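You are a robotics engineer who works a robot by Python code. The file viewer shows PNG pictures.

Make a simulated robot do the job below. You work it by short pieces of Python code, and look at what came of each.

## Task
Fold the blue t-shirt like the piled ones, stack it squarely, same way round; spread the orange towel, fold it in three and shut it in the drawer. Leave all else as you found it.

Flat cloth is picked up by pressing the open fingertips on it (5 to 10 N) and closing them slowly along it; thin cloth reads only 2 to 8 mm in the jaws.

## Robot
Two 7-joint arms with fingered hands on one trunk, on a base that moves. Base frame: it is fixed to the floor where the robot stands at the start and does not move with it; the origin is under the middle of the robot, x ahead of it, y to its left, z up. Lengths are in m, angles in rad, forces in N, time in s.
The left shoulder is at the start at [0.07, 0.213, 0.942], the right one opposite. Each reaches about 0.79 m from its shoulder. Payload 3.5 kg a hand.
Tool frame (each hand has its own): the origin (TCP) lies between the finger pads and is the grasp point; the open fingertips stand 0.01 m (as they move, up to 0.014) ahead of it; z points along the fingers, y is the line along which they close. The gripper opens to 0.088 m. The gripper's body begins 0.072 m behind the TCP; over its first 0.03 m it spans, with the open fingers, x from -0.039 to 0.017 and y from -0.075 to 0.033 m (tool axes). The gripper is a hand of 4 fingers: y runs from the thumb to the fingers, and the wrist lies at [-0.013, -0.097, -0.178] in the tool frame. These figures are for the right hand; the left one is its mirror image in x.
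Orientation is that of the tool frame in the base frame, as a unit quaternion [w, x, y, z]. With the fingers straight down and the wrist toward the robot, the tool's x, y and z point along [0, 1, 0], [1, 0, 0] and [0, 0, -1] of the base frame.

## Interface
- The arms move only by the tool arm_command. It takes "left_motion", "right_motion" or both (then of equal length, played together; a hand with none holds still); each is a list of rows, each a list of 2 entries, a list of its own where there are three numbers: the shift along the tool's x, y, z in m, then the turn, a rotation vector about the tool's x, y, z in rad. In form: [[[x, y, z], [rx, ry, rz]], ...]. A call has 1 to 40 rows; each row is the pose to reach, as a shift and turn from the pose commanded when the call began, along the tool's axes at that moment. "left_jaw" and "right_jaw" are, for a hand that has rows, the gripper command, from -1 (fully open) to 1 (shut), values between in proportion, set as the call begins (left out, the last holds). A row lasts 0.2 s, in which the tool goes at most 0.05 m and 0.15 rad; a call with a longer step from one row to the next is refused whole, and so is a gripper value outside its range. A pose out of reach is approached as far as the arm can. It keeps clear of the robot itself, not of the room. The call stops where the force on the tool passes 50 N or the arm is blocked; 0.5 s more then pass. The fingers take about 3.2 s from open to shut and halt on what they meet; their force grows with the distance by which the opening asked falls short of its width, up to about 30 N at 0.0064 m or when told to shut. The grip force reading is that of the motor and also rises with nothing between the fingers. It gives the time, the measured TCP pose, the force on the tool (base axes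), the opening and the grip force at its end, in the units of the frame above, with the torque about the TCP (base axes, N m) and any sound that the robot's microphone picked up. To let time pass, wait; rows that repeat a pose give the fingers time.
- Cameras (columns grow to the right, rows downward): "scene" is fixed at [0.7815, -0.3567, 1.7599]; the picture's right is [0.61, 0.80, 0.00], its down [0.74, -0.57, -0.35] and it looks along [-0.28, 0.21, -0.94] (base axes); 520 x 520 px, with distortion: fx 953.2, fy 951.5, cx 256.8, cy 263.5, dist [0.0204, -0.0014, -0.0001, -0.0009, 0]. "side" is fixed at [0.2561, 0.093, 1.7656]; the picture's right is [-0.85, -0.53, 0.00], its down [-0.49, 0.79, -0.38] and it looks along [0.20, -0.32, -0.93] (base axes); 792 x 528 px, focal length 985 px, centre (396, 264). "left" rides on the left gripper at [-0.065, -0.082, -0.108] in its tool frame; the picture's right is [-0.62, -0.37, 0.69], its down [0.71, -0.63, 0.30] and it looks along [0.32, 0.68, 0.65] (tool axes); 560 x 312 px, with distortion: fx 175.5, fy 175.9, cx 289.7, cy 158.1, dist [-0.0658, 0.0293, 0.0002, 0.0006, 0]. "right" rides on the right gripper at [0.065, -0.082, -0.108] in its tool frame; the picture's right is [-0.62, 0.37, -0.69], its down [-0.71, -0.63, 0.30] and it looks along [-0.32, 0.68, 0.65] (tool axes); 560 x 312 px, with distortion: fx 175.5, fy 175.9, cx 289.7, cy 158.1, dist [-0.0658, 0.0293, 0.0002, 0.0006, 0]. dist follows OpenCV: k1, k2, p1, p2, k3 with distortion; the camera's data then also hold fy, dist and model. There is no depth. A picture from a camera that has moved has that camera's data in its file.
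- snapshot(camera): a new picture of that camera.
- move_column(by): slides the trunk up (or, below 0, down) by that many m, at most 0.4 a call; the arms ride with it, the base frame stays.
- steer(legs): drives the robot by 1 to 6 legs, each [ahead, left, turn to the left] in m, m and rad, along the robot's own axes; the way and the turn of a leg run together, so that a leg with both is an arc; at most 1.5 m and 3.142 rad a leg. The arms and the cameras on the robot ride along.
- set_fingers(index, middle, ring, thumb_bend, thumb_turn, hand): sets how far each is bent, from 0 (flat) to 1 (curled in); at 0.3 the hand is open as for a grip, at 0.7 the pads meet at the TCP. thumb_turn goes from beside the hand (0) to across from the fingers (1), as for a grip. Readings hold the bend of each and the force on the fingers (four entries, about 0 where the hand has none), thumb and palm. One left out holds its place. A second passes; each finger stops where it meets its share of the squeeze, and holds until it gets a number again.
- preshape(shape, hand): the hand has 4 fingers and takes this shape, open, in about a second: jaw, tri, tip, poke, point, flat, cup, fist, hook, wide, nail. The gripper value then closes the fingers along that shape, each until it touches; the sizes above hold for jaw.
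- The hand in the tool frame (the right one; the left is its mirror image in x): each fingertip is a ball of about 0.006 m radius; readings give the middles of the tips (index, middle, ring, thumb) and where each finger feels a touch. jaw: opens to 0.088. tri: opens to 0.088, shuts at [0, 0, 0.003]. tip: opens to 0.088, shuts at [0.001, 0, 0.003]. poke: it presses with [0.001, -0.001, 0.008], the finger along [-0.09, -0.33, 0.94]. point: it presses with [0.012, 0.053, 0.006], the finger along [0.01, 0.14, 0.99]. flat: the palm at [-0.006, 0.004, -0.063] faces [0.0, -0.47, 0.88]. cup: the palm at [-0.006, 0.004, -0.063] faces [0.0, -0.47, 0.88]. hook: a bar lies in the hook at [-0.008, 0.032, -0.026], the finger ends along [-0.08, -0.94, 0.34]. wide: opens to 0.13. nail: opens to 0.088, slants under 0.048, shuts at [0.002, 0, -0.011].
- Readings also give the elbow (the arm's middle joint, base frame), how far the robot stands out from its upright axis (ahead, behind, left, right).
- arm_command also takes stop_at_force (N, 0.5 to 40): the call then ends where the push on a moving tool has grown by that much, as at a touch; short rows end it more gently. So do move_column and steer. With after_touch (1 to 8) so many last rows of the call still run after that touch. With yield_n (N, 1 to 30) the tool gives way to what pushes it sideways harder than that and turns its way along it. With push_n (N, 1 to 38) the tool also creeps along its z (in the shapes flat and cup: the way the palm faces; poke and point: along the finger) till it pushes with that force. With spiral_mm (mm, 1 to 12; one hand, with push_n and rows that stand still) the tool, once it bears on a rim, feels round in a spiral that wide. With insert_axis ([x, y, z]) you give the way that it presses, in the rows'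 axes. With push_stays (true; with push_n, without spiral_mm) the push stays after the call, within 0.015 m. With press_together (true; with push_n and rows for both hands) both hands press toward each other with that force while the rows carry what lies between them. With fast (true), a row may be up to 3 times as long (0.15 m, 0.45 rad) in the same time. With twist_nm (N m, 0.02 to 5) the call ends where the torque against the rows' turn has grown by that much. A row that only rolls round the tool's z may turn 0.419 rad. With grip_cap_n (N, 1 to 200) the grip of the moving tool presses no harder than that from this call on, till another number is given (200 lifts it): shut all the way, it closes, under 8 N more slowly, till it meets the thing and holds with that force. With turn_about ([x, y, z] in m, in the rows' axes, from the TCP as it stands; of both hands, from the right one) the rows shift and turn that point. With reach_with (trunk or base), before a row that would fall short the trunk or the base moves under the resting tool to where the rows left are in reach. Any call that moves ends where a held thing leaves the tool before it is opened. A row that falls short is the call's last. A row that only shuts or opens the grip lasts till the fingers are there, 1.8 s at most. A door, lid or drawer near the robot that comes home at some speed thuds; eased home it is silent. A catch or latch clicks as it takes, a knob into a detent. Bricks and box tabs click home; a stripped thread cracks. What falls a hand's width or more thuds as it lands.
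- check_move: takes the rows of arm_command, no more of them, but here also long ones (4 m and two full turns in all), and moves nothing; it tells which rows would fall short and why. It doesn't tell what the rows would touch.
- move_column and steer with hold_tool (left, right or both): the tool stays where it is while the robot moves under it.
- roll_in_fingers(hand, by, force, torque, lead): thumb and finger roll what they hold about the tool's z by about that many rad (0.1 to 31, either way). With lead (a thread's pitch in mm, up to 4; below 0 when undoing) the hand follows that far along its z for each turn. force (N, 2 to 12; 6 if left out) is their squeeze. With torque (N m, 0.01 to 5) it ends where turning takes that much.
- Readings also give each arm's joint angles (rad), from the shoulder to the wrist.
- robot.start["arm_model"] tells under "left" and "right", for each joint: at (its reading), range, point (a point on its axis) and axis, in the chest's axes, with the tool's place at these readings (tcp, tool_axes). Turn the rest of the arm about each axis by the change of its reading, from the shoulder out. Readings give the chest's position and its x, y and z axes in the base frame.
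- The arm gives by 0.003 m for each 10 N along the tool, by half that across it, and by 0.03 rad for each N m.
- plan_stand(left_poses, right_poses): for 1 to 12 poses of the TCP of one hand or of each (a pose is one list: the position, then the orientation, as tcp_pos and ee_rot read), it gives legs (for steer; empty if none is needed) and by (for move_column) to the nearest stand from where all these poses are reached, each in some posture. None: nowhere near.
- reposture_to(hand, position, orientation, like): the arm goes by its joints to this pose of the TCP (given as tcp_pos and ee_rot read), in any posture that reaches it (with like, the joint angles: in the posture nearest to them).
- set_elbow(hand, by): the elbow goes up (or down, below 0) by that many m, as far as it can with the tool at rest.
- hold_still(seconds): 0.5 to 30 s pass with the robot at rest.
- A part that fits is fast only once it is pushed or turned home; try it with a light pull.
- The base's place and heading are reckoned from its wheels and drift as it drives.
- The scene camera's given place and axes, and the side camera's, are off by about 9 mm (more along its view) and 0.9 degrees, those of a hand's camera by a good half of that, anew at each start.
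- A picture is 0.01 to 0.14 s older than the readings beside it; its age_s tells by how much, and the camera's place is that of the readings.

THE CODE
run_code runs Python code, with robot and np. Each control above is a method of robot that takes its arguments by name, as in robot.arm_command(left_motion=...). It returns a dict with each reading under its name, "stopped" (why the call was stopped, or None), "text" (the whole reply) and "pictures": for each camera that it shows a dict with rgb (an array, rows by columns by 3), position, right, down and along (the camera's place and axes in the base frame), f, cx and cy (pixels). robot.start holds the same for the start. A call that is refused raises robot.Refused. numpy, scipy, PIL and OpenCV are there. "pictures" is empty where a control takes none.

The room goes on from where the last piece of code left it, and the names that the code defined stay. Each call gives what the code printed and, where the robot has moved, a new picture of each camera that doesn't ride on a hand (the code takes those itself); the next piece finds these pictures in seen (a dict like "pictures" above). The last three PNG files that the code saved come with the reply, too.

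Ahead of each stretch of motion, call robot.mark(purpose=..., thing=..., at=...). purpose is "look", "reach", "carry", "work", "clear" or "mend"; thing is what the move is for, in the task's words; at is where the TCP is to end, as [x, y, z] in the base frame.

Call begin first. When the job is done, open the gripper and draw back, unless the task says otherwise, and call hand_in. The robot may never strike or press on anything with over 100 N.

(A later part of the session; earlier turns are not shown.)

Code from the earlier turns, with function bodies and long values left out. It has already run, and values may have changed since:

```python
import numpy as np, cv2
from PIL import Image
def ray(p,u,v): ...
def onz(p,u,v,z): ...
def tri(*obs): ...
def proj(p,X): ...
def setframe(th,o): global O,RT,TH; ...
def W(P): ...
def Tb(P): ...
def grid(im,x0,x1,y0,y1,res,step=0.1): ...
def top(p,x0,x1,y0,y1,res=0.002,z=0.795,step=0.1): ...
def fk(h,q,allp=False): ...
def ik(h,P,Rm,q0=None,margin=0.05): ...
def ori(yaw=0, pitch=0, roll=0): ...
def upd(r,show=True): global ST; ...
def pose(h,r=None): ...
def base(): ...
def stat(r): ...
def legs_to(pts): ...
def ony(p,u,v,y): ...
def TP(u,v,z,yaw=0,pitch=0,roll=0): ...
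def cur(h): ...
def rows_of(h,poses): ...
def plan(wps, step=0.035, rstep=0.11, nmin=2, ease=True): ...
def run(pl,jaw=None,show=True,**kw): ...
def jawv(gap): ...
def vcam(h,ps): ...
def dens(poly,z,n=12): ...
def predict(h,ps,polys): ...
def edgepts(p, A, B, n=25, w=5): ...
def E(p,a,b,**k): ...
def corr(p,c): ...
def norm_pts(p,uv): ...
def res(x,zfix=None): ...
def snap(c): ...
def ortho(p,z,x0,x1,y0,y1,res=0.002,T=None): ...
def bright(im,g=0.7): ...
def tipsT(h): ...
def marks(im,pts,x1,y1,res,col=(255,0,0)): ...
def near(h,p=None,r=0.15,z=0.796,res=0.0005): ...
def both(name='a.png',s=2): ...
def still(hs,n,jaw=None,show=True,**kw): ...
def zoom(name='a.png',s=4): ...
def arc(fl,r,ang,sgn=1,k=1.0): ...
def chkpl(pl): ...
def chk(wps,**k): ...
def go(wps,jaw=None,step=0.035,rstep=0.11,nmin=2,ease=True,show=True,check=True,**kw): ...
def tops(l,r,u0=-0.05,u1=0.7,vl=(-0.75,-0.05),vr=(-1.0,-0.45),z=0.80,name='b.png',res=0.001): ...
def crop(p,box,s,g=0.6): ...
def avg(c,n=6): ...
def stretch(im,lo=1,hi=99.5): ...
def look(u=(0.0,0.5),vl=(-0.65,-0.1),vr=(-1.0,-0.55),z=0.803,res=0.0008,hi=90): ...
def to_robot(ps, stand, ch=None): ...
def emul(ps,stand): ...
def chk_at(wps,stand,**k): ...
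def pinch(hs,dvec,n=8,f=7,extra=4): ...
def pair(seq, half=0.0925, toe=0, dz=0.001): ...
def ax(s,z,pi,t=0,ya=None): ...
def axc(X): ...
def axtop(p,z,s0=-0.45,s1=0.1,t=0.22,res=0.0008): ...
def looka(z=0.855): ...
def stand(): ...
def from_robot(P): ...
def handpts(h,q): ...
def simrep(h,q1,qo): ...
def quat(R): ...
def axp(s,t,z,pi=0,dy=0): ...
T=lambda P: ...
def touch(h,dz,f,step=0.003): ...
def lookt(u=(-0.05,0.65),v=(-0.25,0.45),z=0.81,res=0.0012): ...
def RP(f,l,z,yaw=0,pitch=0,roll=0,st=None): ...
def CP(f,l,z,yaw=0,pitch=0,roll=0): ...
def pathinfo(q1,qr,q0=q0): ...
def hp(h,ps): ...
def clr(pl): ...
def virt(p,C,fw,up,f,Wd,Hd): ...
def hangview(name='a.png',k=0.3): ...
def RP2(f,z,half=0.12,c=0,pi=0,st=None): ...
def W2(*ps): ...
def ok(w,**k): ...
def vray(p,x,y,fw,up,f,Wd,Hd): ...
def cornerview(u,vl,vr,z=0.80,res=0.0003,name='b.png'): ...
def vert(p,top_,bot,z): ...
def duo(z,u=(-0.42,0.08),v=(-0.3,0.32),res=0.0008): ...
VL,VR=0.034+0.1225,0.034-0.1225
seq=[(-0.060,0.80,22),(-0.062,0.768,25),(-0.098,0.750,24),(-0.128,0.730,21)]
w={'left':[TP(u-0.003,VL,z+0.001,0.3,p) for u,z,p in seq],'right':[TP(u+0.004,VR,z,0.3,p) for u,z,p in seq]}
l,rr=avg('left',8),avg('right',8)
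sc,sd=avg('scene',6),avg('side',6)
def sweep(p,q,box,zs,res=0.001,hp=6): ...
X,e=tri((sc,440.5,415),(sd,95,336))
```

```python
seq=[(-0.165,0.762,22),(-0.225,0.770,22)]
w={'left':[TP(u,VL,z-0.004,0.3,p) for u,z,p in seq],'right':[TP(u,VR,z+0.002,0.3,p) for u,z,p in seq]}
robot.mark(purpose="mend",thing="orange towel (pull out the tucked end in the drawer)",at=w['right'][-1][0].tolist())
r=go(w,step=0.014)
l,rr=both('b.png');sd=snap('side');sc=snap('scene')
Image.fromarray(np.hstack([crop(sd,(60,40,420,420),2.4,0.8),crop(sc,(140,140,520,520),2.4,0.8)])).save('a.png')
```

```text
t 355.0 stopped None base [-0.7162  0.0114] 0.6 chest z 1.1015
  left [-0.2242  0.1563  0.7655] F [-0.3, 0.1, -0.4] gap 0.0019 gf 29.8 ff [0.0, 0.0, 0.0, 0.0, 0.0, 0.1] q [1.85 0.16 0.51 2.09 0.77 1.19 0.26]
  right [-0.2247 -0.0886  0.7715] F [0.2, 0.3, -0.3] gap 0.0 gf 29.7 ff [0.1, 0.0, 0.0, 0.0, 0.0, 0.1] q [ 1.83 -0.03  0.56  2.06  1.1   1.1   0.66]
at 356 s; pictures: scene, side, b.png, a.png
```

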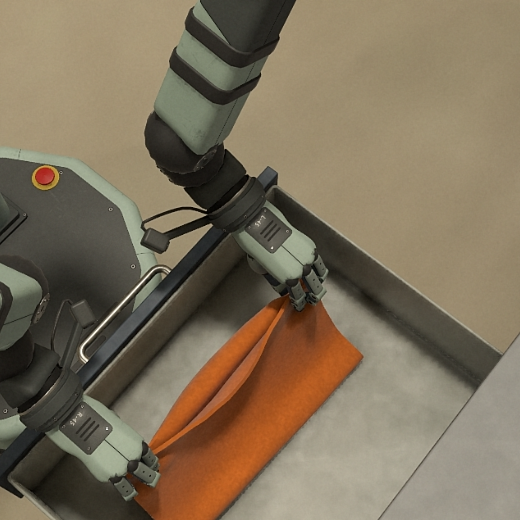

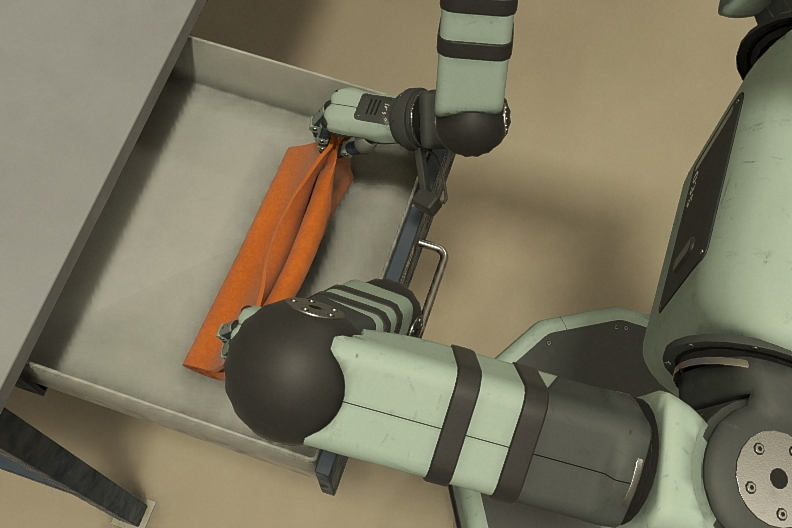

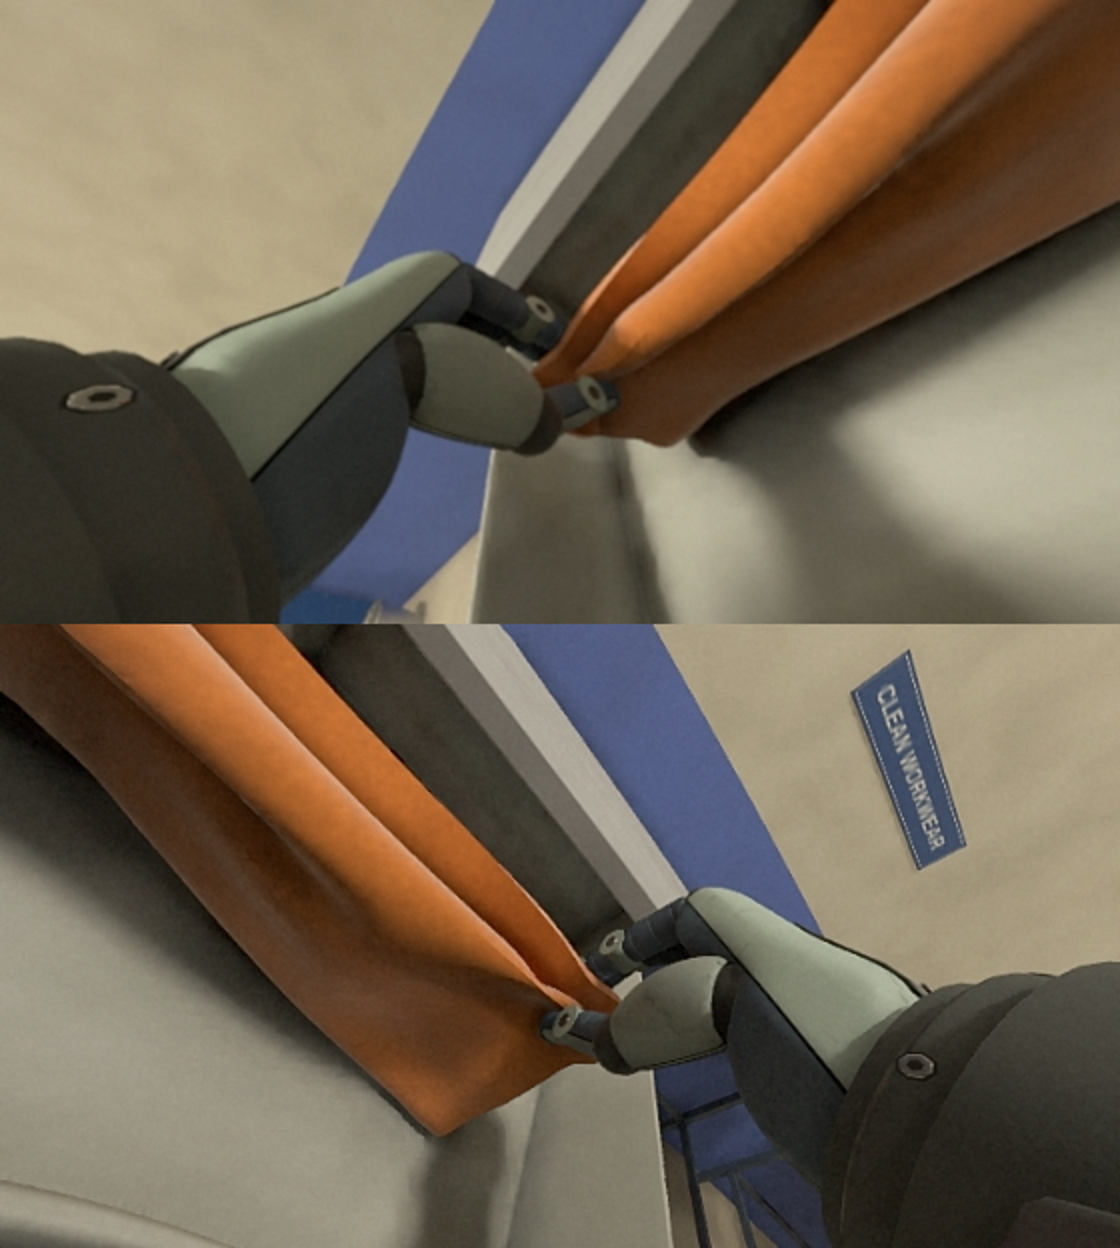

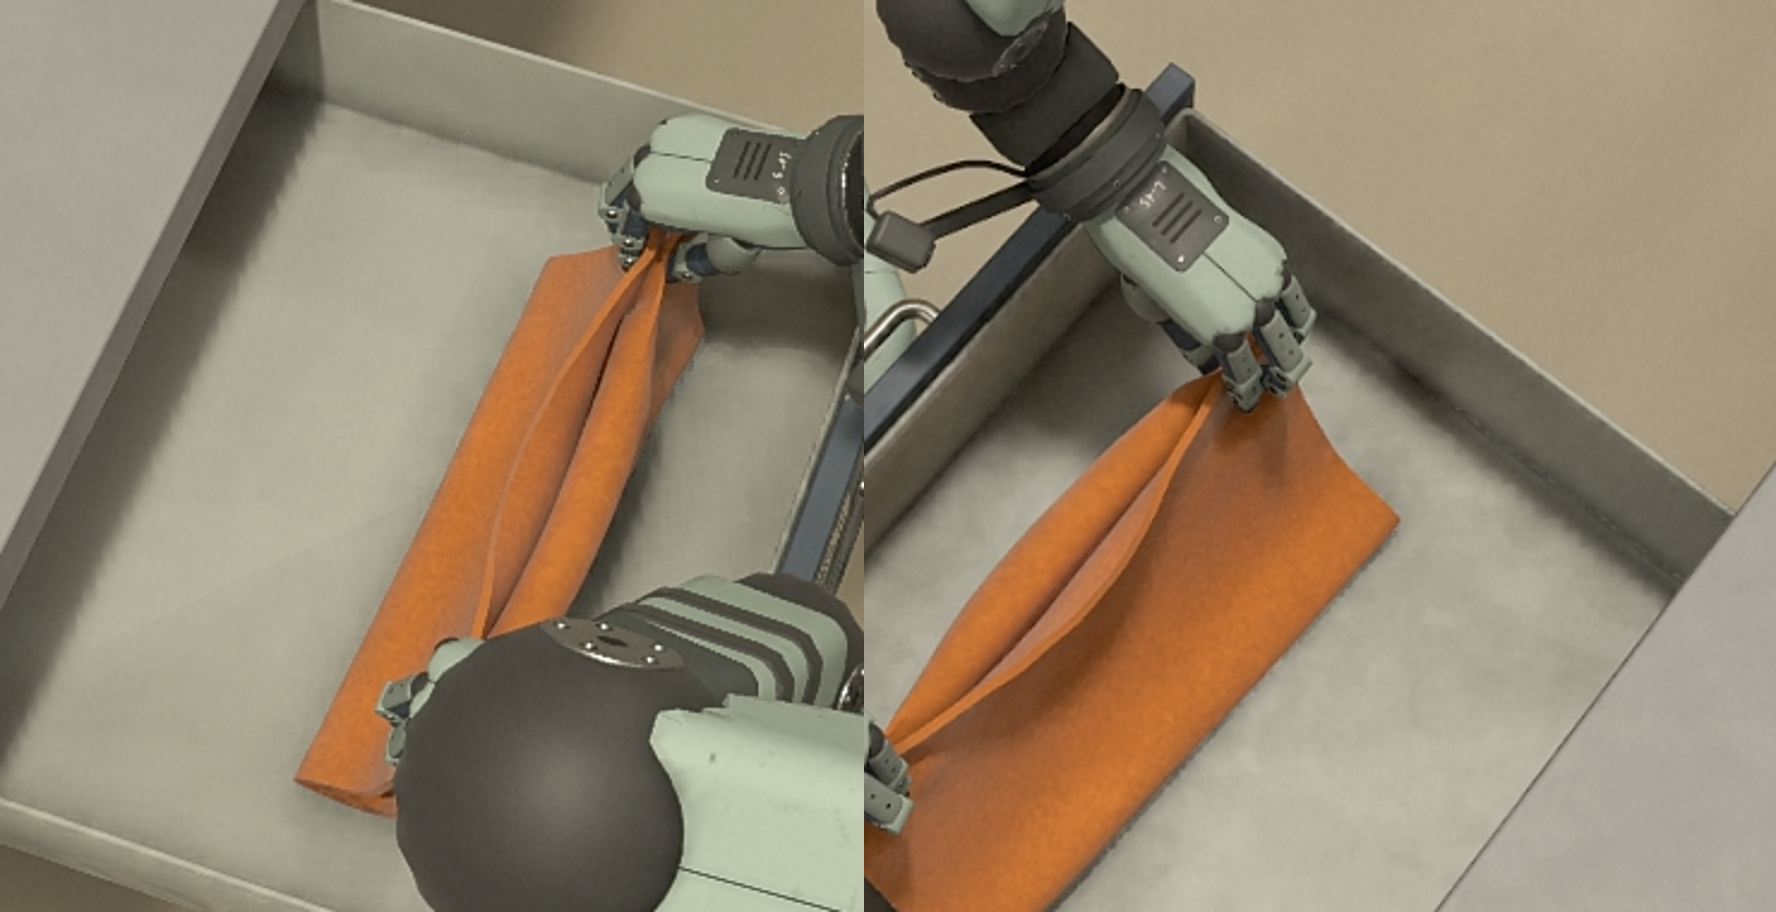

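```python
seq=[(-0.19,0.822,18),(-0.11,0.838,15),(-0.066,0.832,15)]
w={'left':[TP(u-0.002,VL,z,0.3,p) for u,z,p in seq],'right':[TP(u+0.002,VR,z,0.3,p) for u,z,p in seq]}
robot.mark(purpose="mend",thing="orange towel (lay it further back in the drawer)",at=w['right'][-1][0].tolist())
r=go(w,step=0.018)
def drawerview():
    global l,rr,sd,sc
    l,rr=both('b.png');sd=snap('side');sc=snap('scene')
    Image.fromarray(np.hstack([crop(sd,(40,20,400,400),2.4,0.8),crop(sc,(140,140,520,520),2.4,0.8)])).save('a.png')
drawerview()
```

```text
t 358.7 stopped None base [-0.7162  0.0114] 0.6 chest z 1.1019
  left [-0.0694  0.1551  0.8332] F [-0.3, 0.3, -0.8] gap 0.0018 gf 30.5 ff [0.1, 0.0, 0.0, 0.0, 0.1, 0.1] q [ 2.02  0.16  0.45  1.57  0.36  0.46 -0.18]
  right [-0.0643 -0.0884  0.8328] F [0.6, 0.1, 0.0] gap 0.0 gf 30.4 ff [0.1, 0.0, 0.0, 0.0, 0.0, 0.0] q [ 2.01  0.07  0.48  1.53  0.44  0.44 -0.09]
at 359 s; pictures: scene, side, b.png, a.png
```

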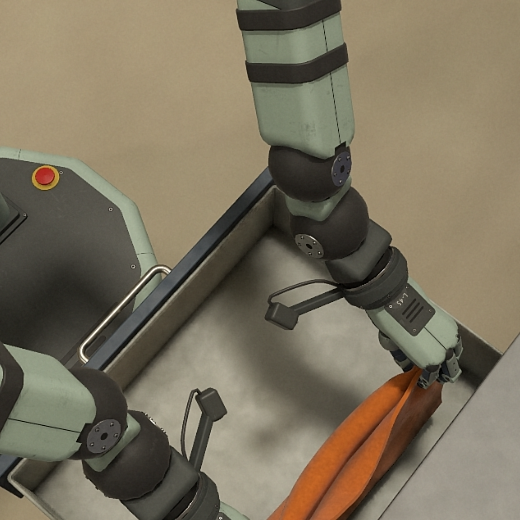

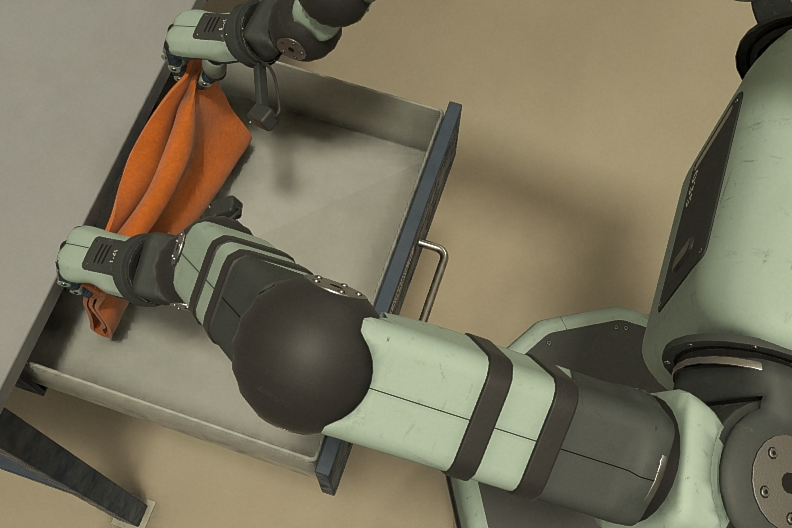

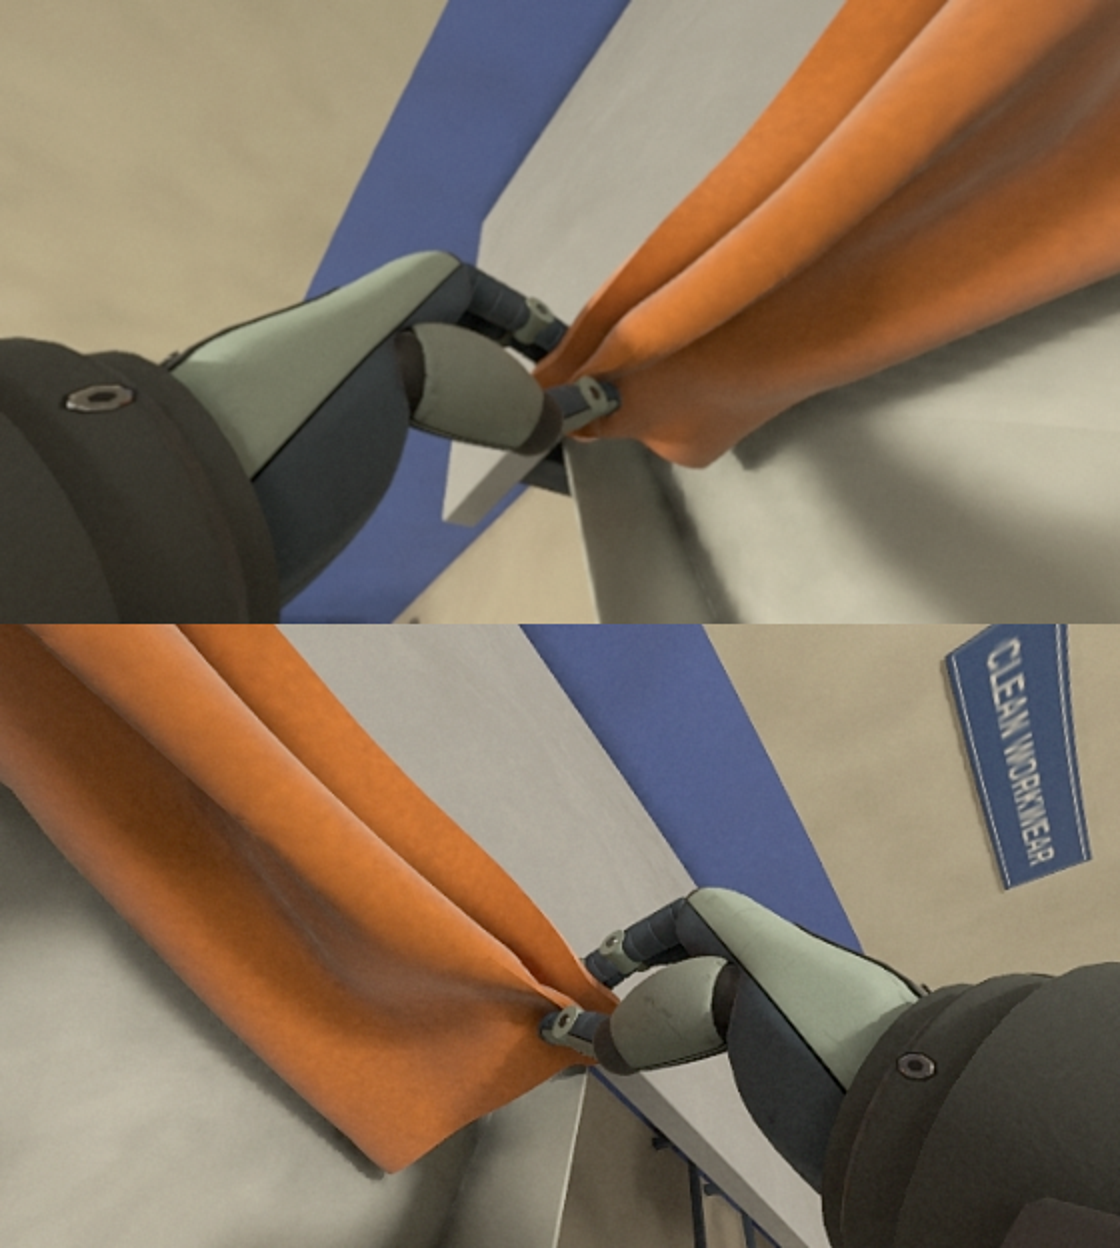

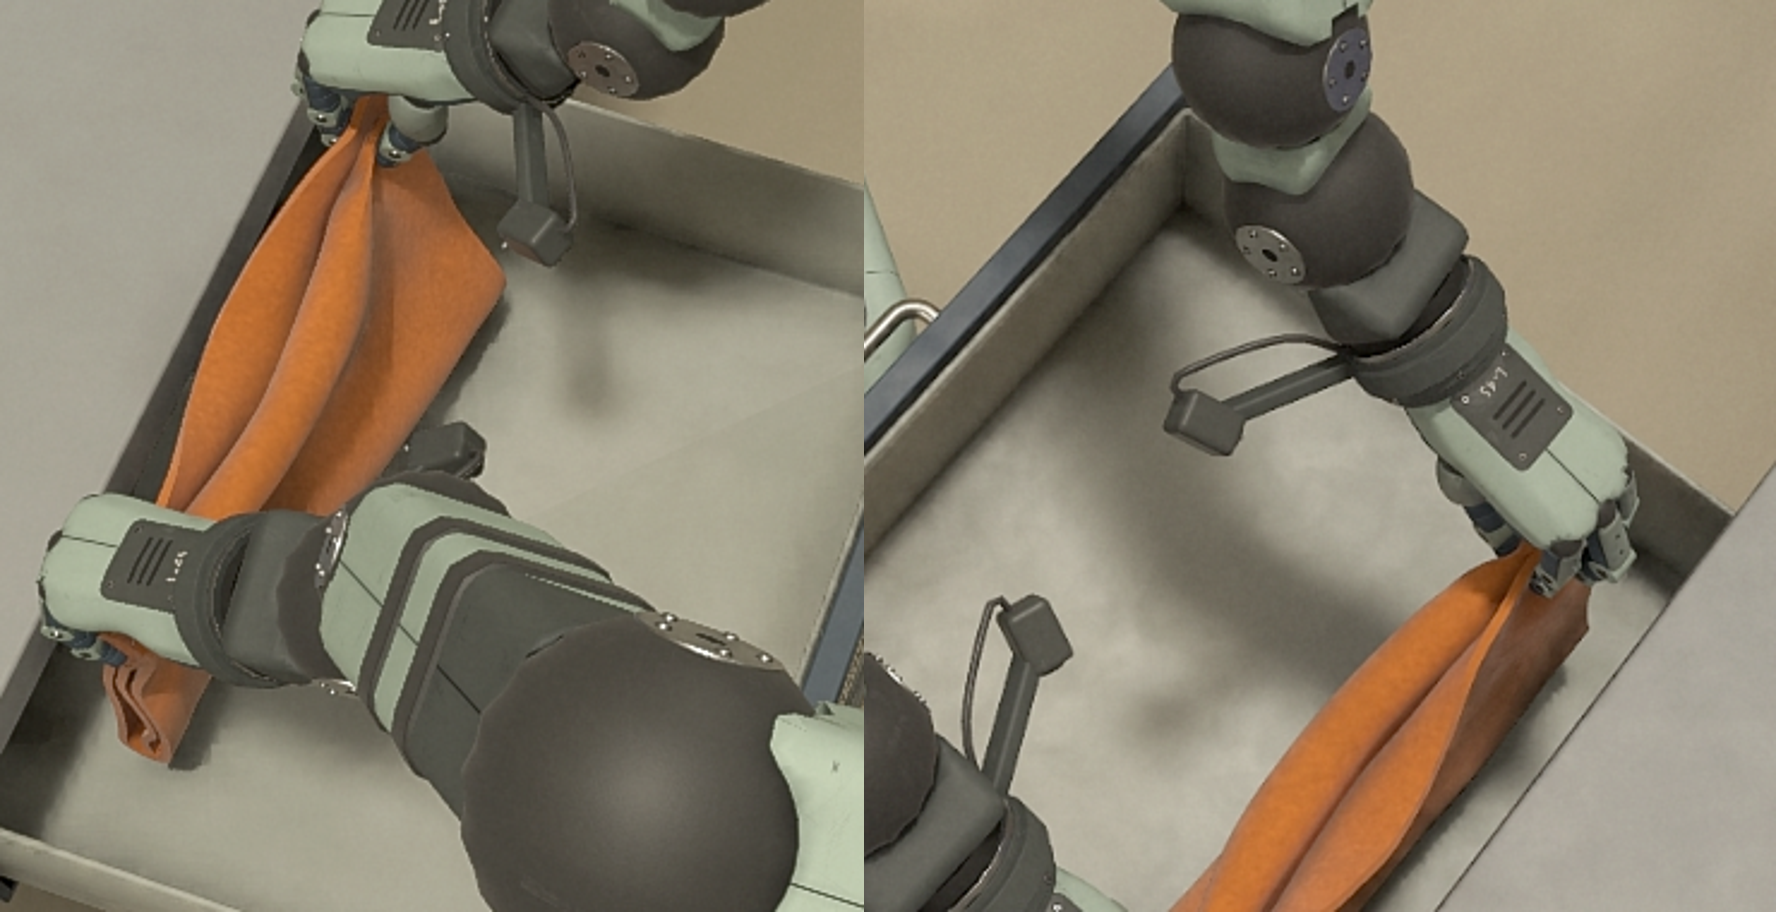

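```python
seq=[(-0.074,0.806,13),(-0.108,0.783,9),(-0.142,0.752,3)]
w={'left':[TP(u,VL,z-0.001,0.3,p) for u,z,p in seq],'right':[TP(u,VR,z,0.3,p) for u,z,p in seq]}
robot.mark(purpose="carry",thing="orange towel (lay it flat in the drawer)",at=W([-0.192,VR,0.675]).tolist())
r=go(w,step=0.012)
drawerview()
```

```text
t 362.4 stopped None base [-0.7162  0.0114] 0.6 chest z 1.1019
  left [-0.141   0.1563  0.751 ] F [-0.2, -0.4, -0.5] gap 0.0014 gf 30.4 ff [0.1, 0.0, 0.0, 0.1, 0.0, 0.0] q [ 1.92  0.16  0.44  1.66  0.39  0.43 -0.13]
  right [-0.1428 -0.089   0.7521] F [-0.1, 0.4, 0.2] gap 0.0 gf 29.9 ff [0.0, 0.0, 0.0, 0.1, 0.0, 0.0] q [ 1.92  0.07  0.47  1.64  0.45  0.42 -0.04]
at 363 s; pictures: scene, side, b.png, a.png
```

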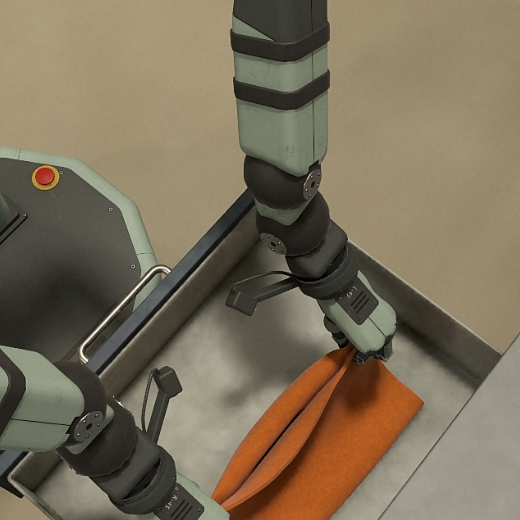

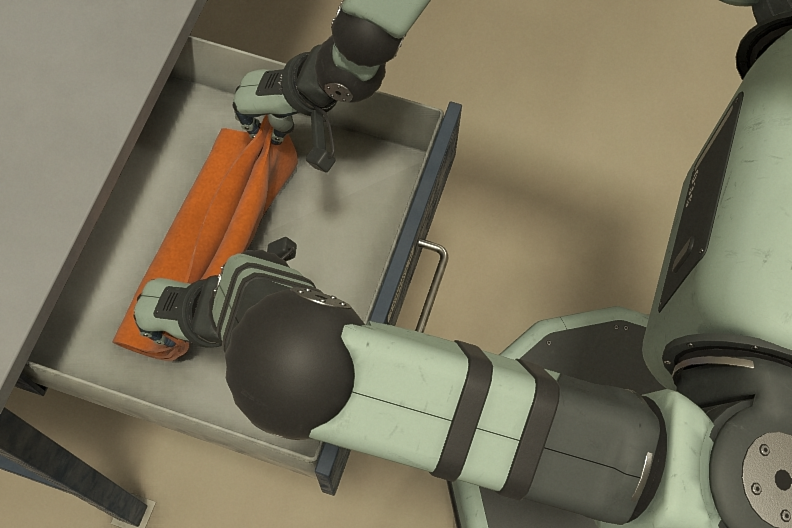

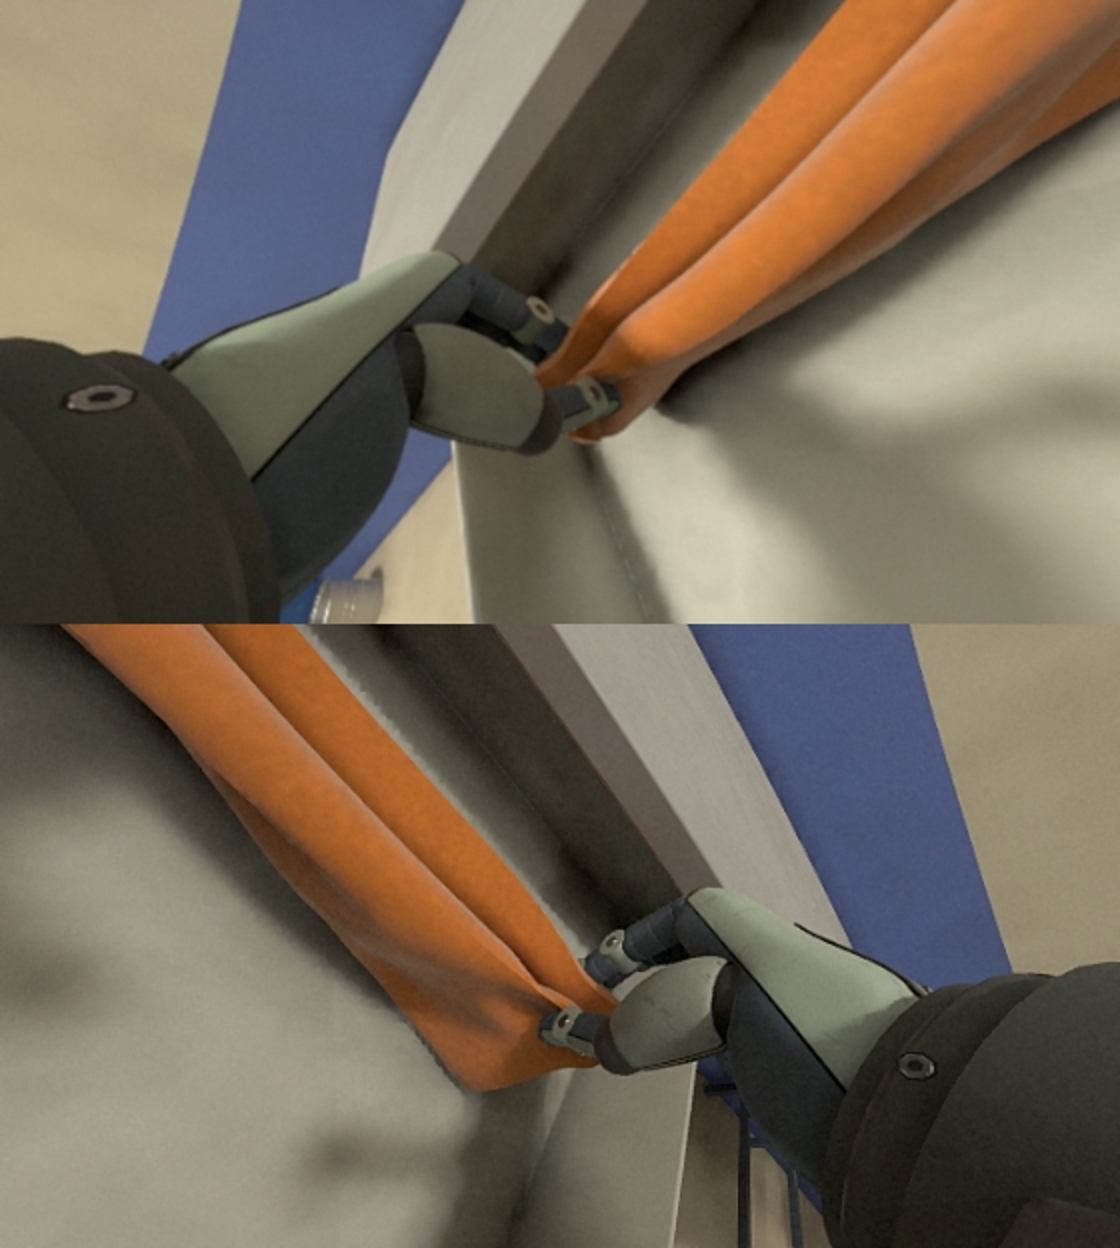

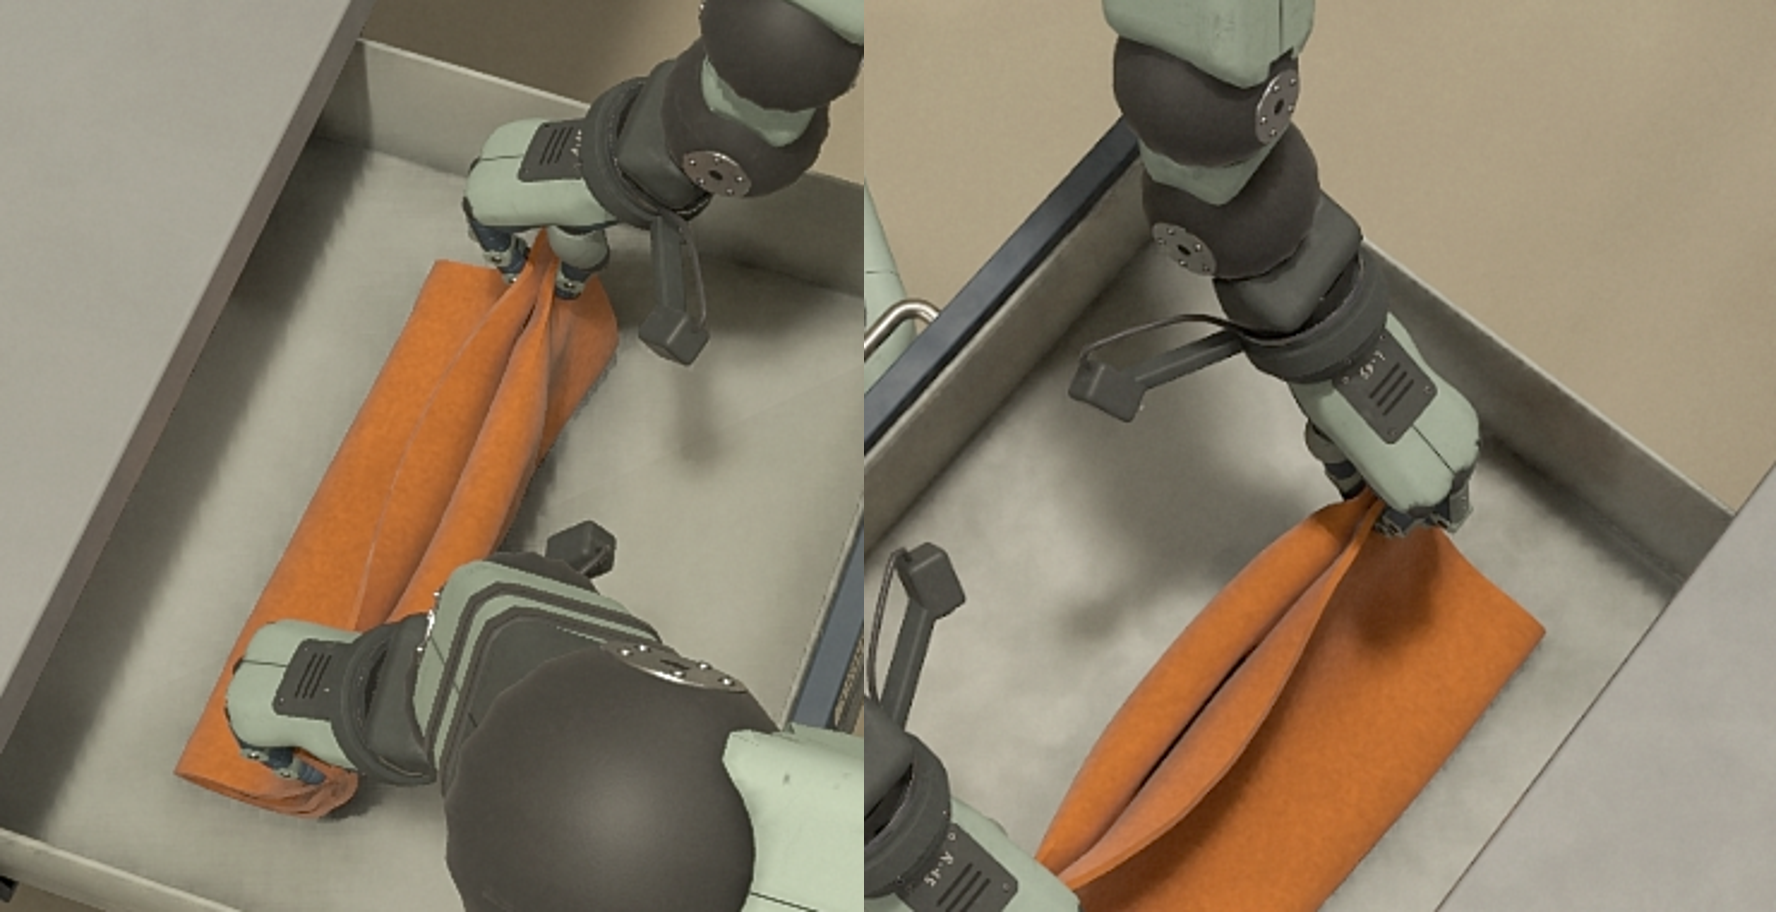

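```python
seq=[(-0.178,0.718,-1),(-0.203,0.678,-3)]
w={'left':[TP(u+0.003,VL,z,0.3,p) for u,z,p in seq],'right':[TP(u-0.003,VR,z,0.3,p) for u,z,p in seq]}
robot.mark(purpose="carry",thing="orange towel (lay it flat in the drawer)",at=w['right'][-1][0].tolist())
r=go(w,step=0.012)
drawerview()
```

```text
t 365.8 stopped None base [-0.7162  0.0114] 0.6 chest z 1.1018
  left [-0.2001  0.1572  0.6783] F [-0.8, 0.1, 0.6] gap 0.0006 gf 30.0 ff [0.1, 0.0, 0.0, 0.0, 0.1, 0.0] q [ 1.76  0.16  0.42  1.68  0.37  0.5  -0.13]
  right [-0.2059 -0.0877  0.6779] F [0.3, 0.3, 0.7] gap 0.0 gf 29.4 ff [0.0, 0.1, 0.0, 0.0, 0.0, 0.0] q [1.76 0.04 0.44 1.68 0.44 0.51 0.01]
at 366 s; pictures: scene, side, b.png, a.png
```

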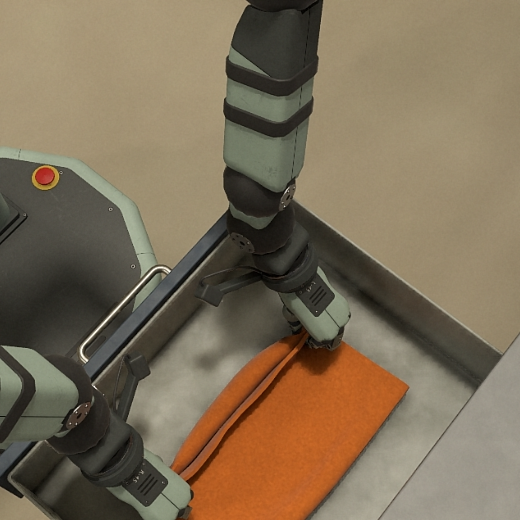

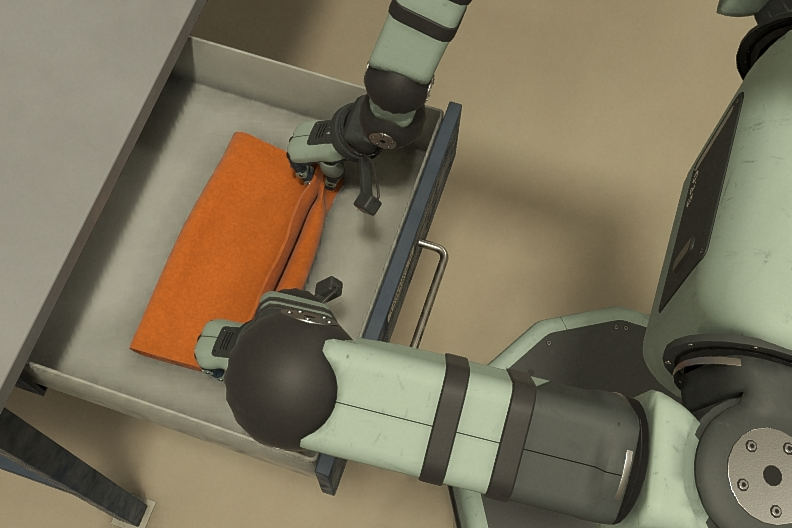

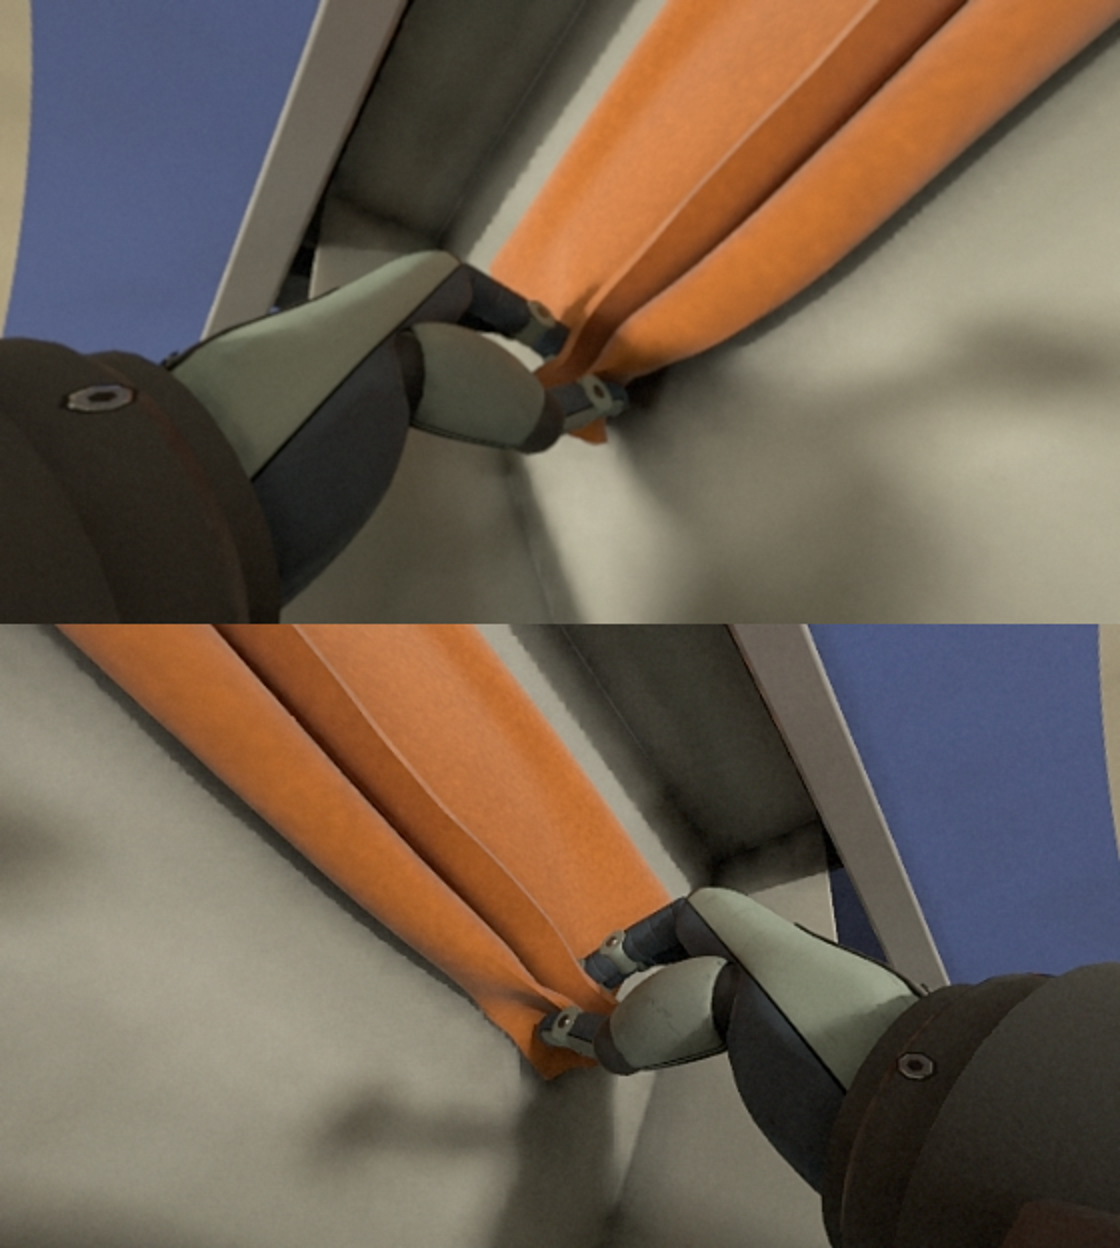

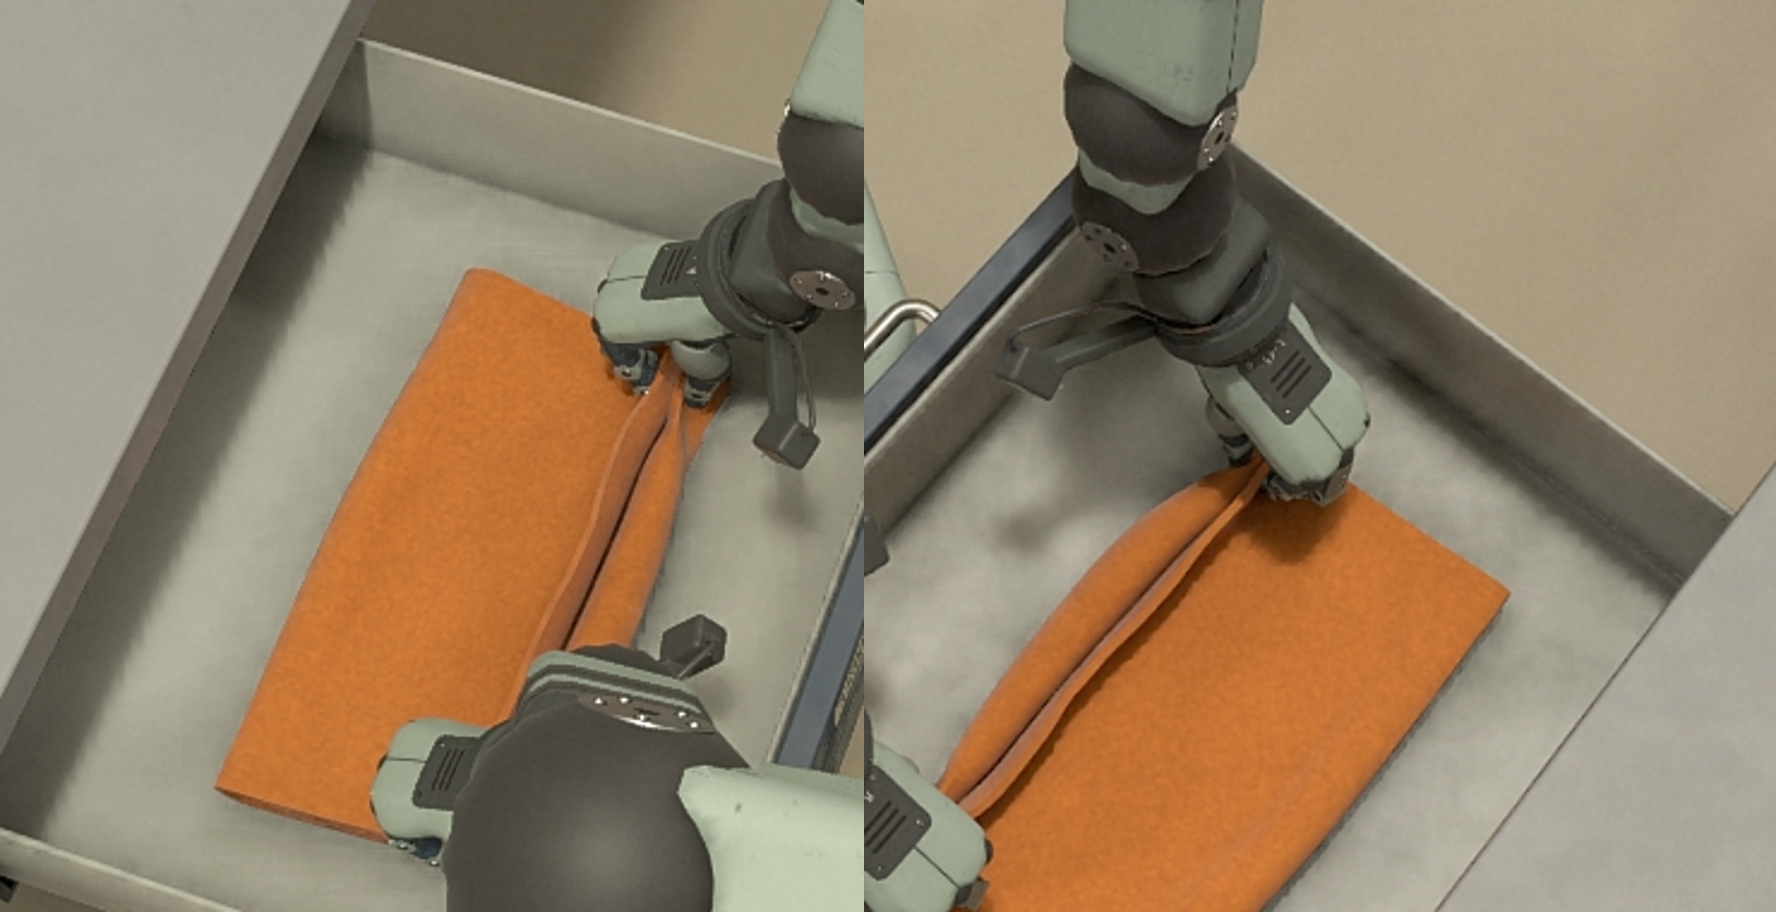

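```python
w={'left':[TP(-0.230,VL,0.687,0.3,-5)],'right':[TP(-0.235,VR,0.687,0.3,-5)]}
robot.mark(purpose="clear",thing="orange towel (let go in the drawer)",at=w['right'][-1][0].tolist())
r=go(w,jaw={'left':jawv(0.056),'right':jawv(0.056)},nmin=10,ease=False)
drawerview()
```

```text
t 368.3 stopped None base [-0.7162  0.0114] 0.6 chest z 1.1007
  left [-0.2297  0.1557  0.6863] F [-0.6, 0.2, -0.4] gap 0.055 gf 0.1 ff [0.0, 0.0, 0.1, 0.1, 0.1, 0.0] q [ 1.8   0.16  0.44  1.8   0.43  0.54 -0.07]
  right [-0.2356 -0.0886  0.6871] F [0.3, 0.2, 0.1] gap 0.0544 gf 0.1 ff [0.0, 0.0, 0.0, 0.0, 0.1, 0.0] q [1.8  0.07 0.48 1.8  0.51 0.54 0.06]
at 368 s; pictures: scene, side, b.png, a.png
```

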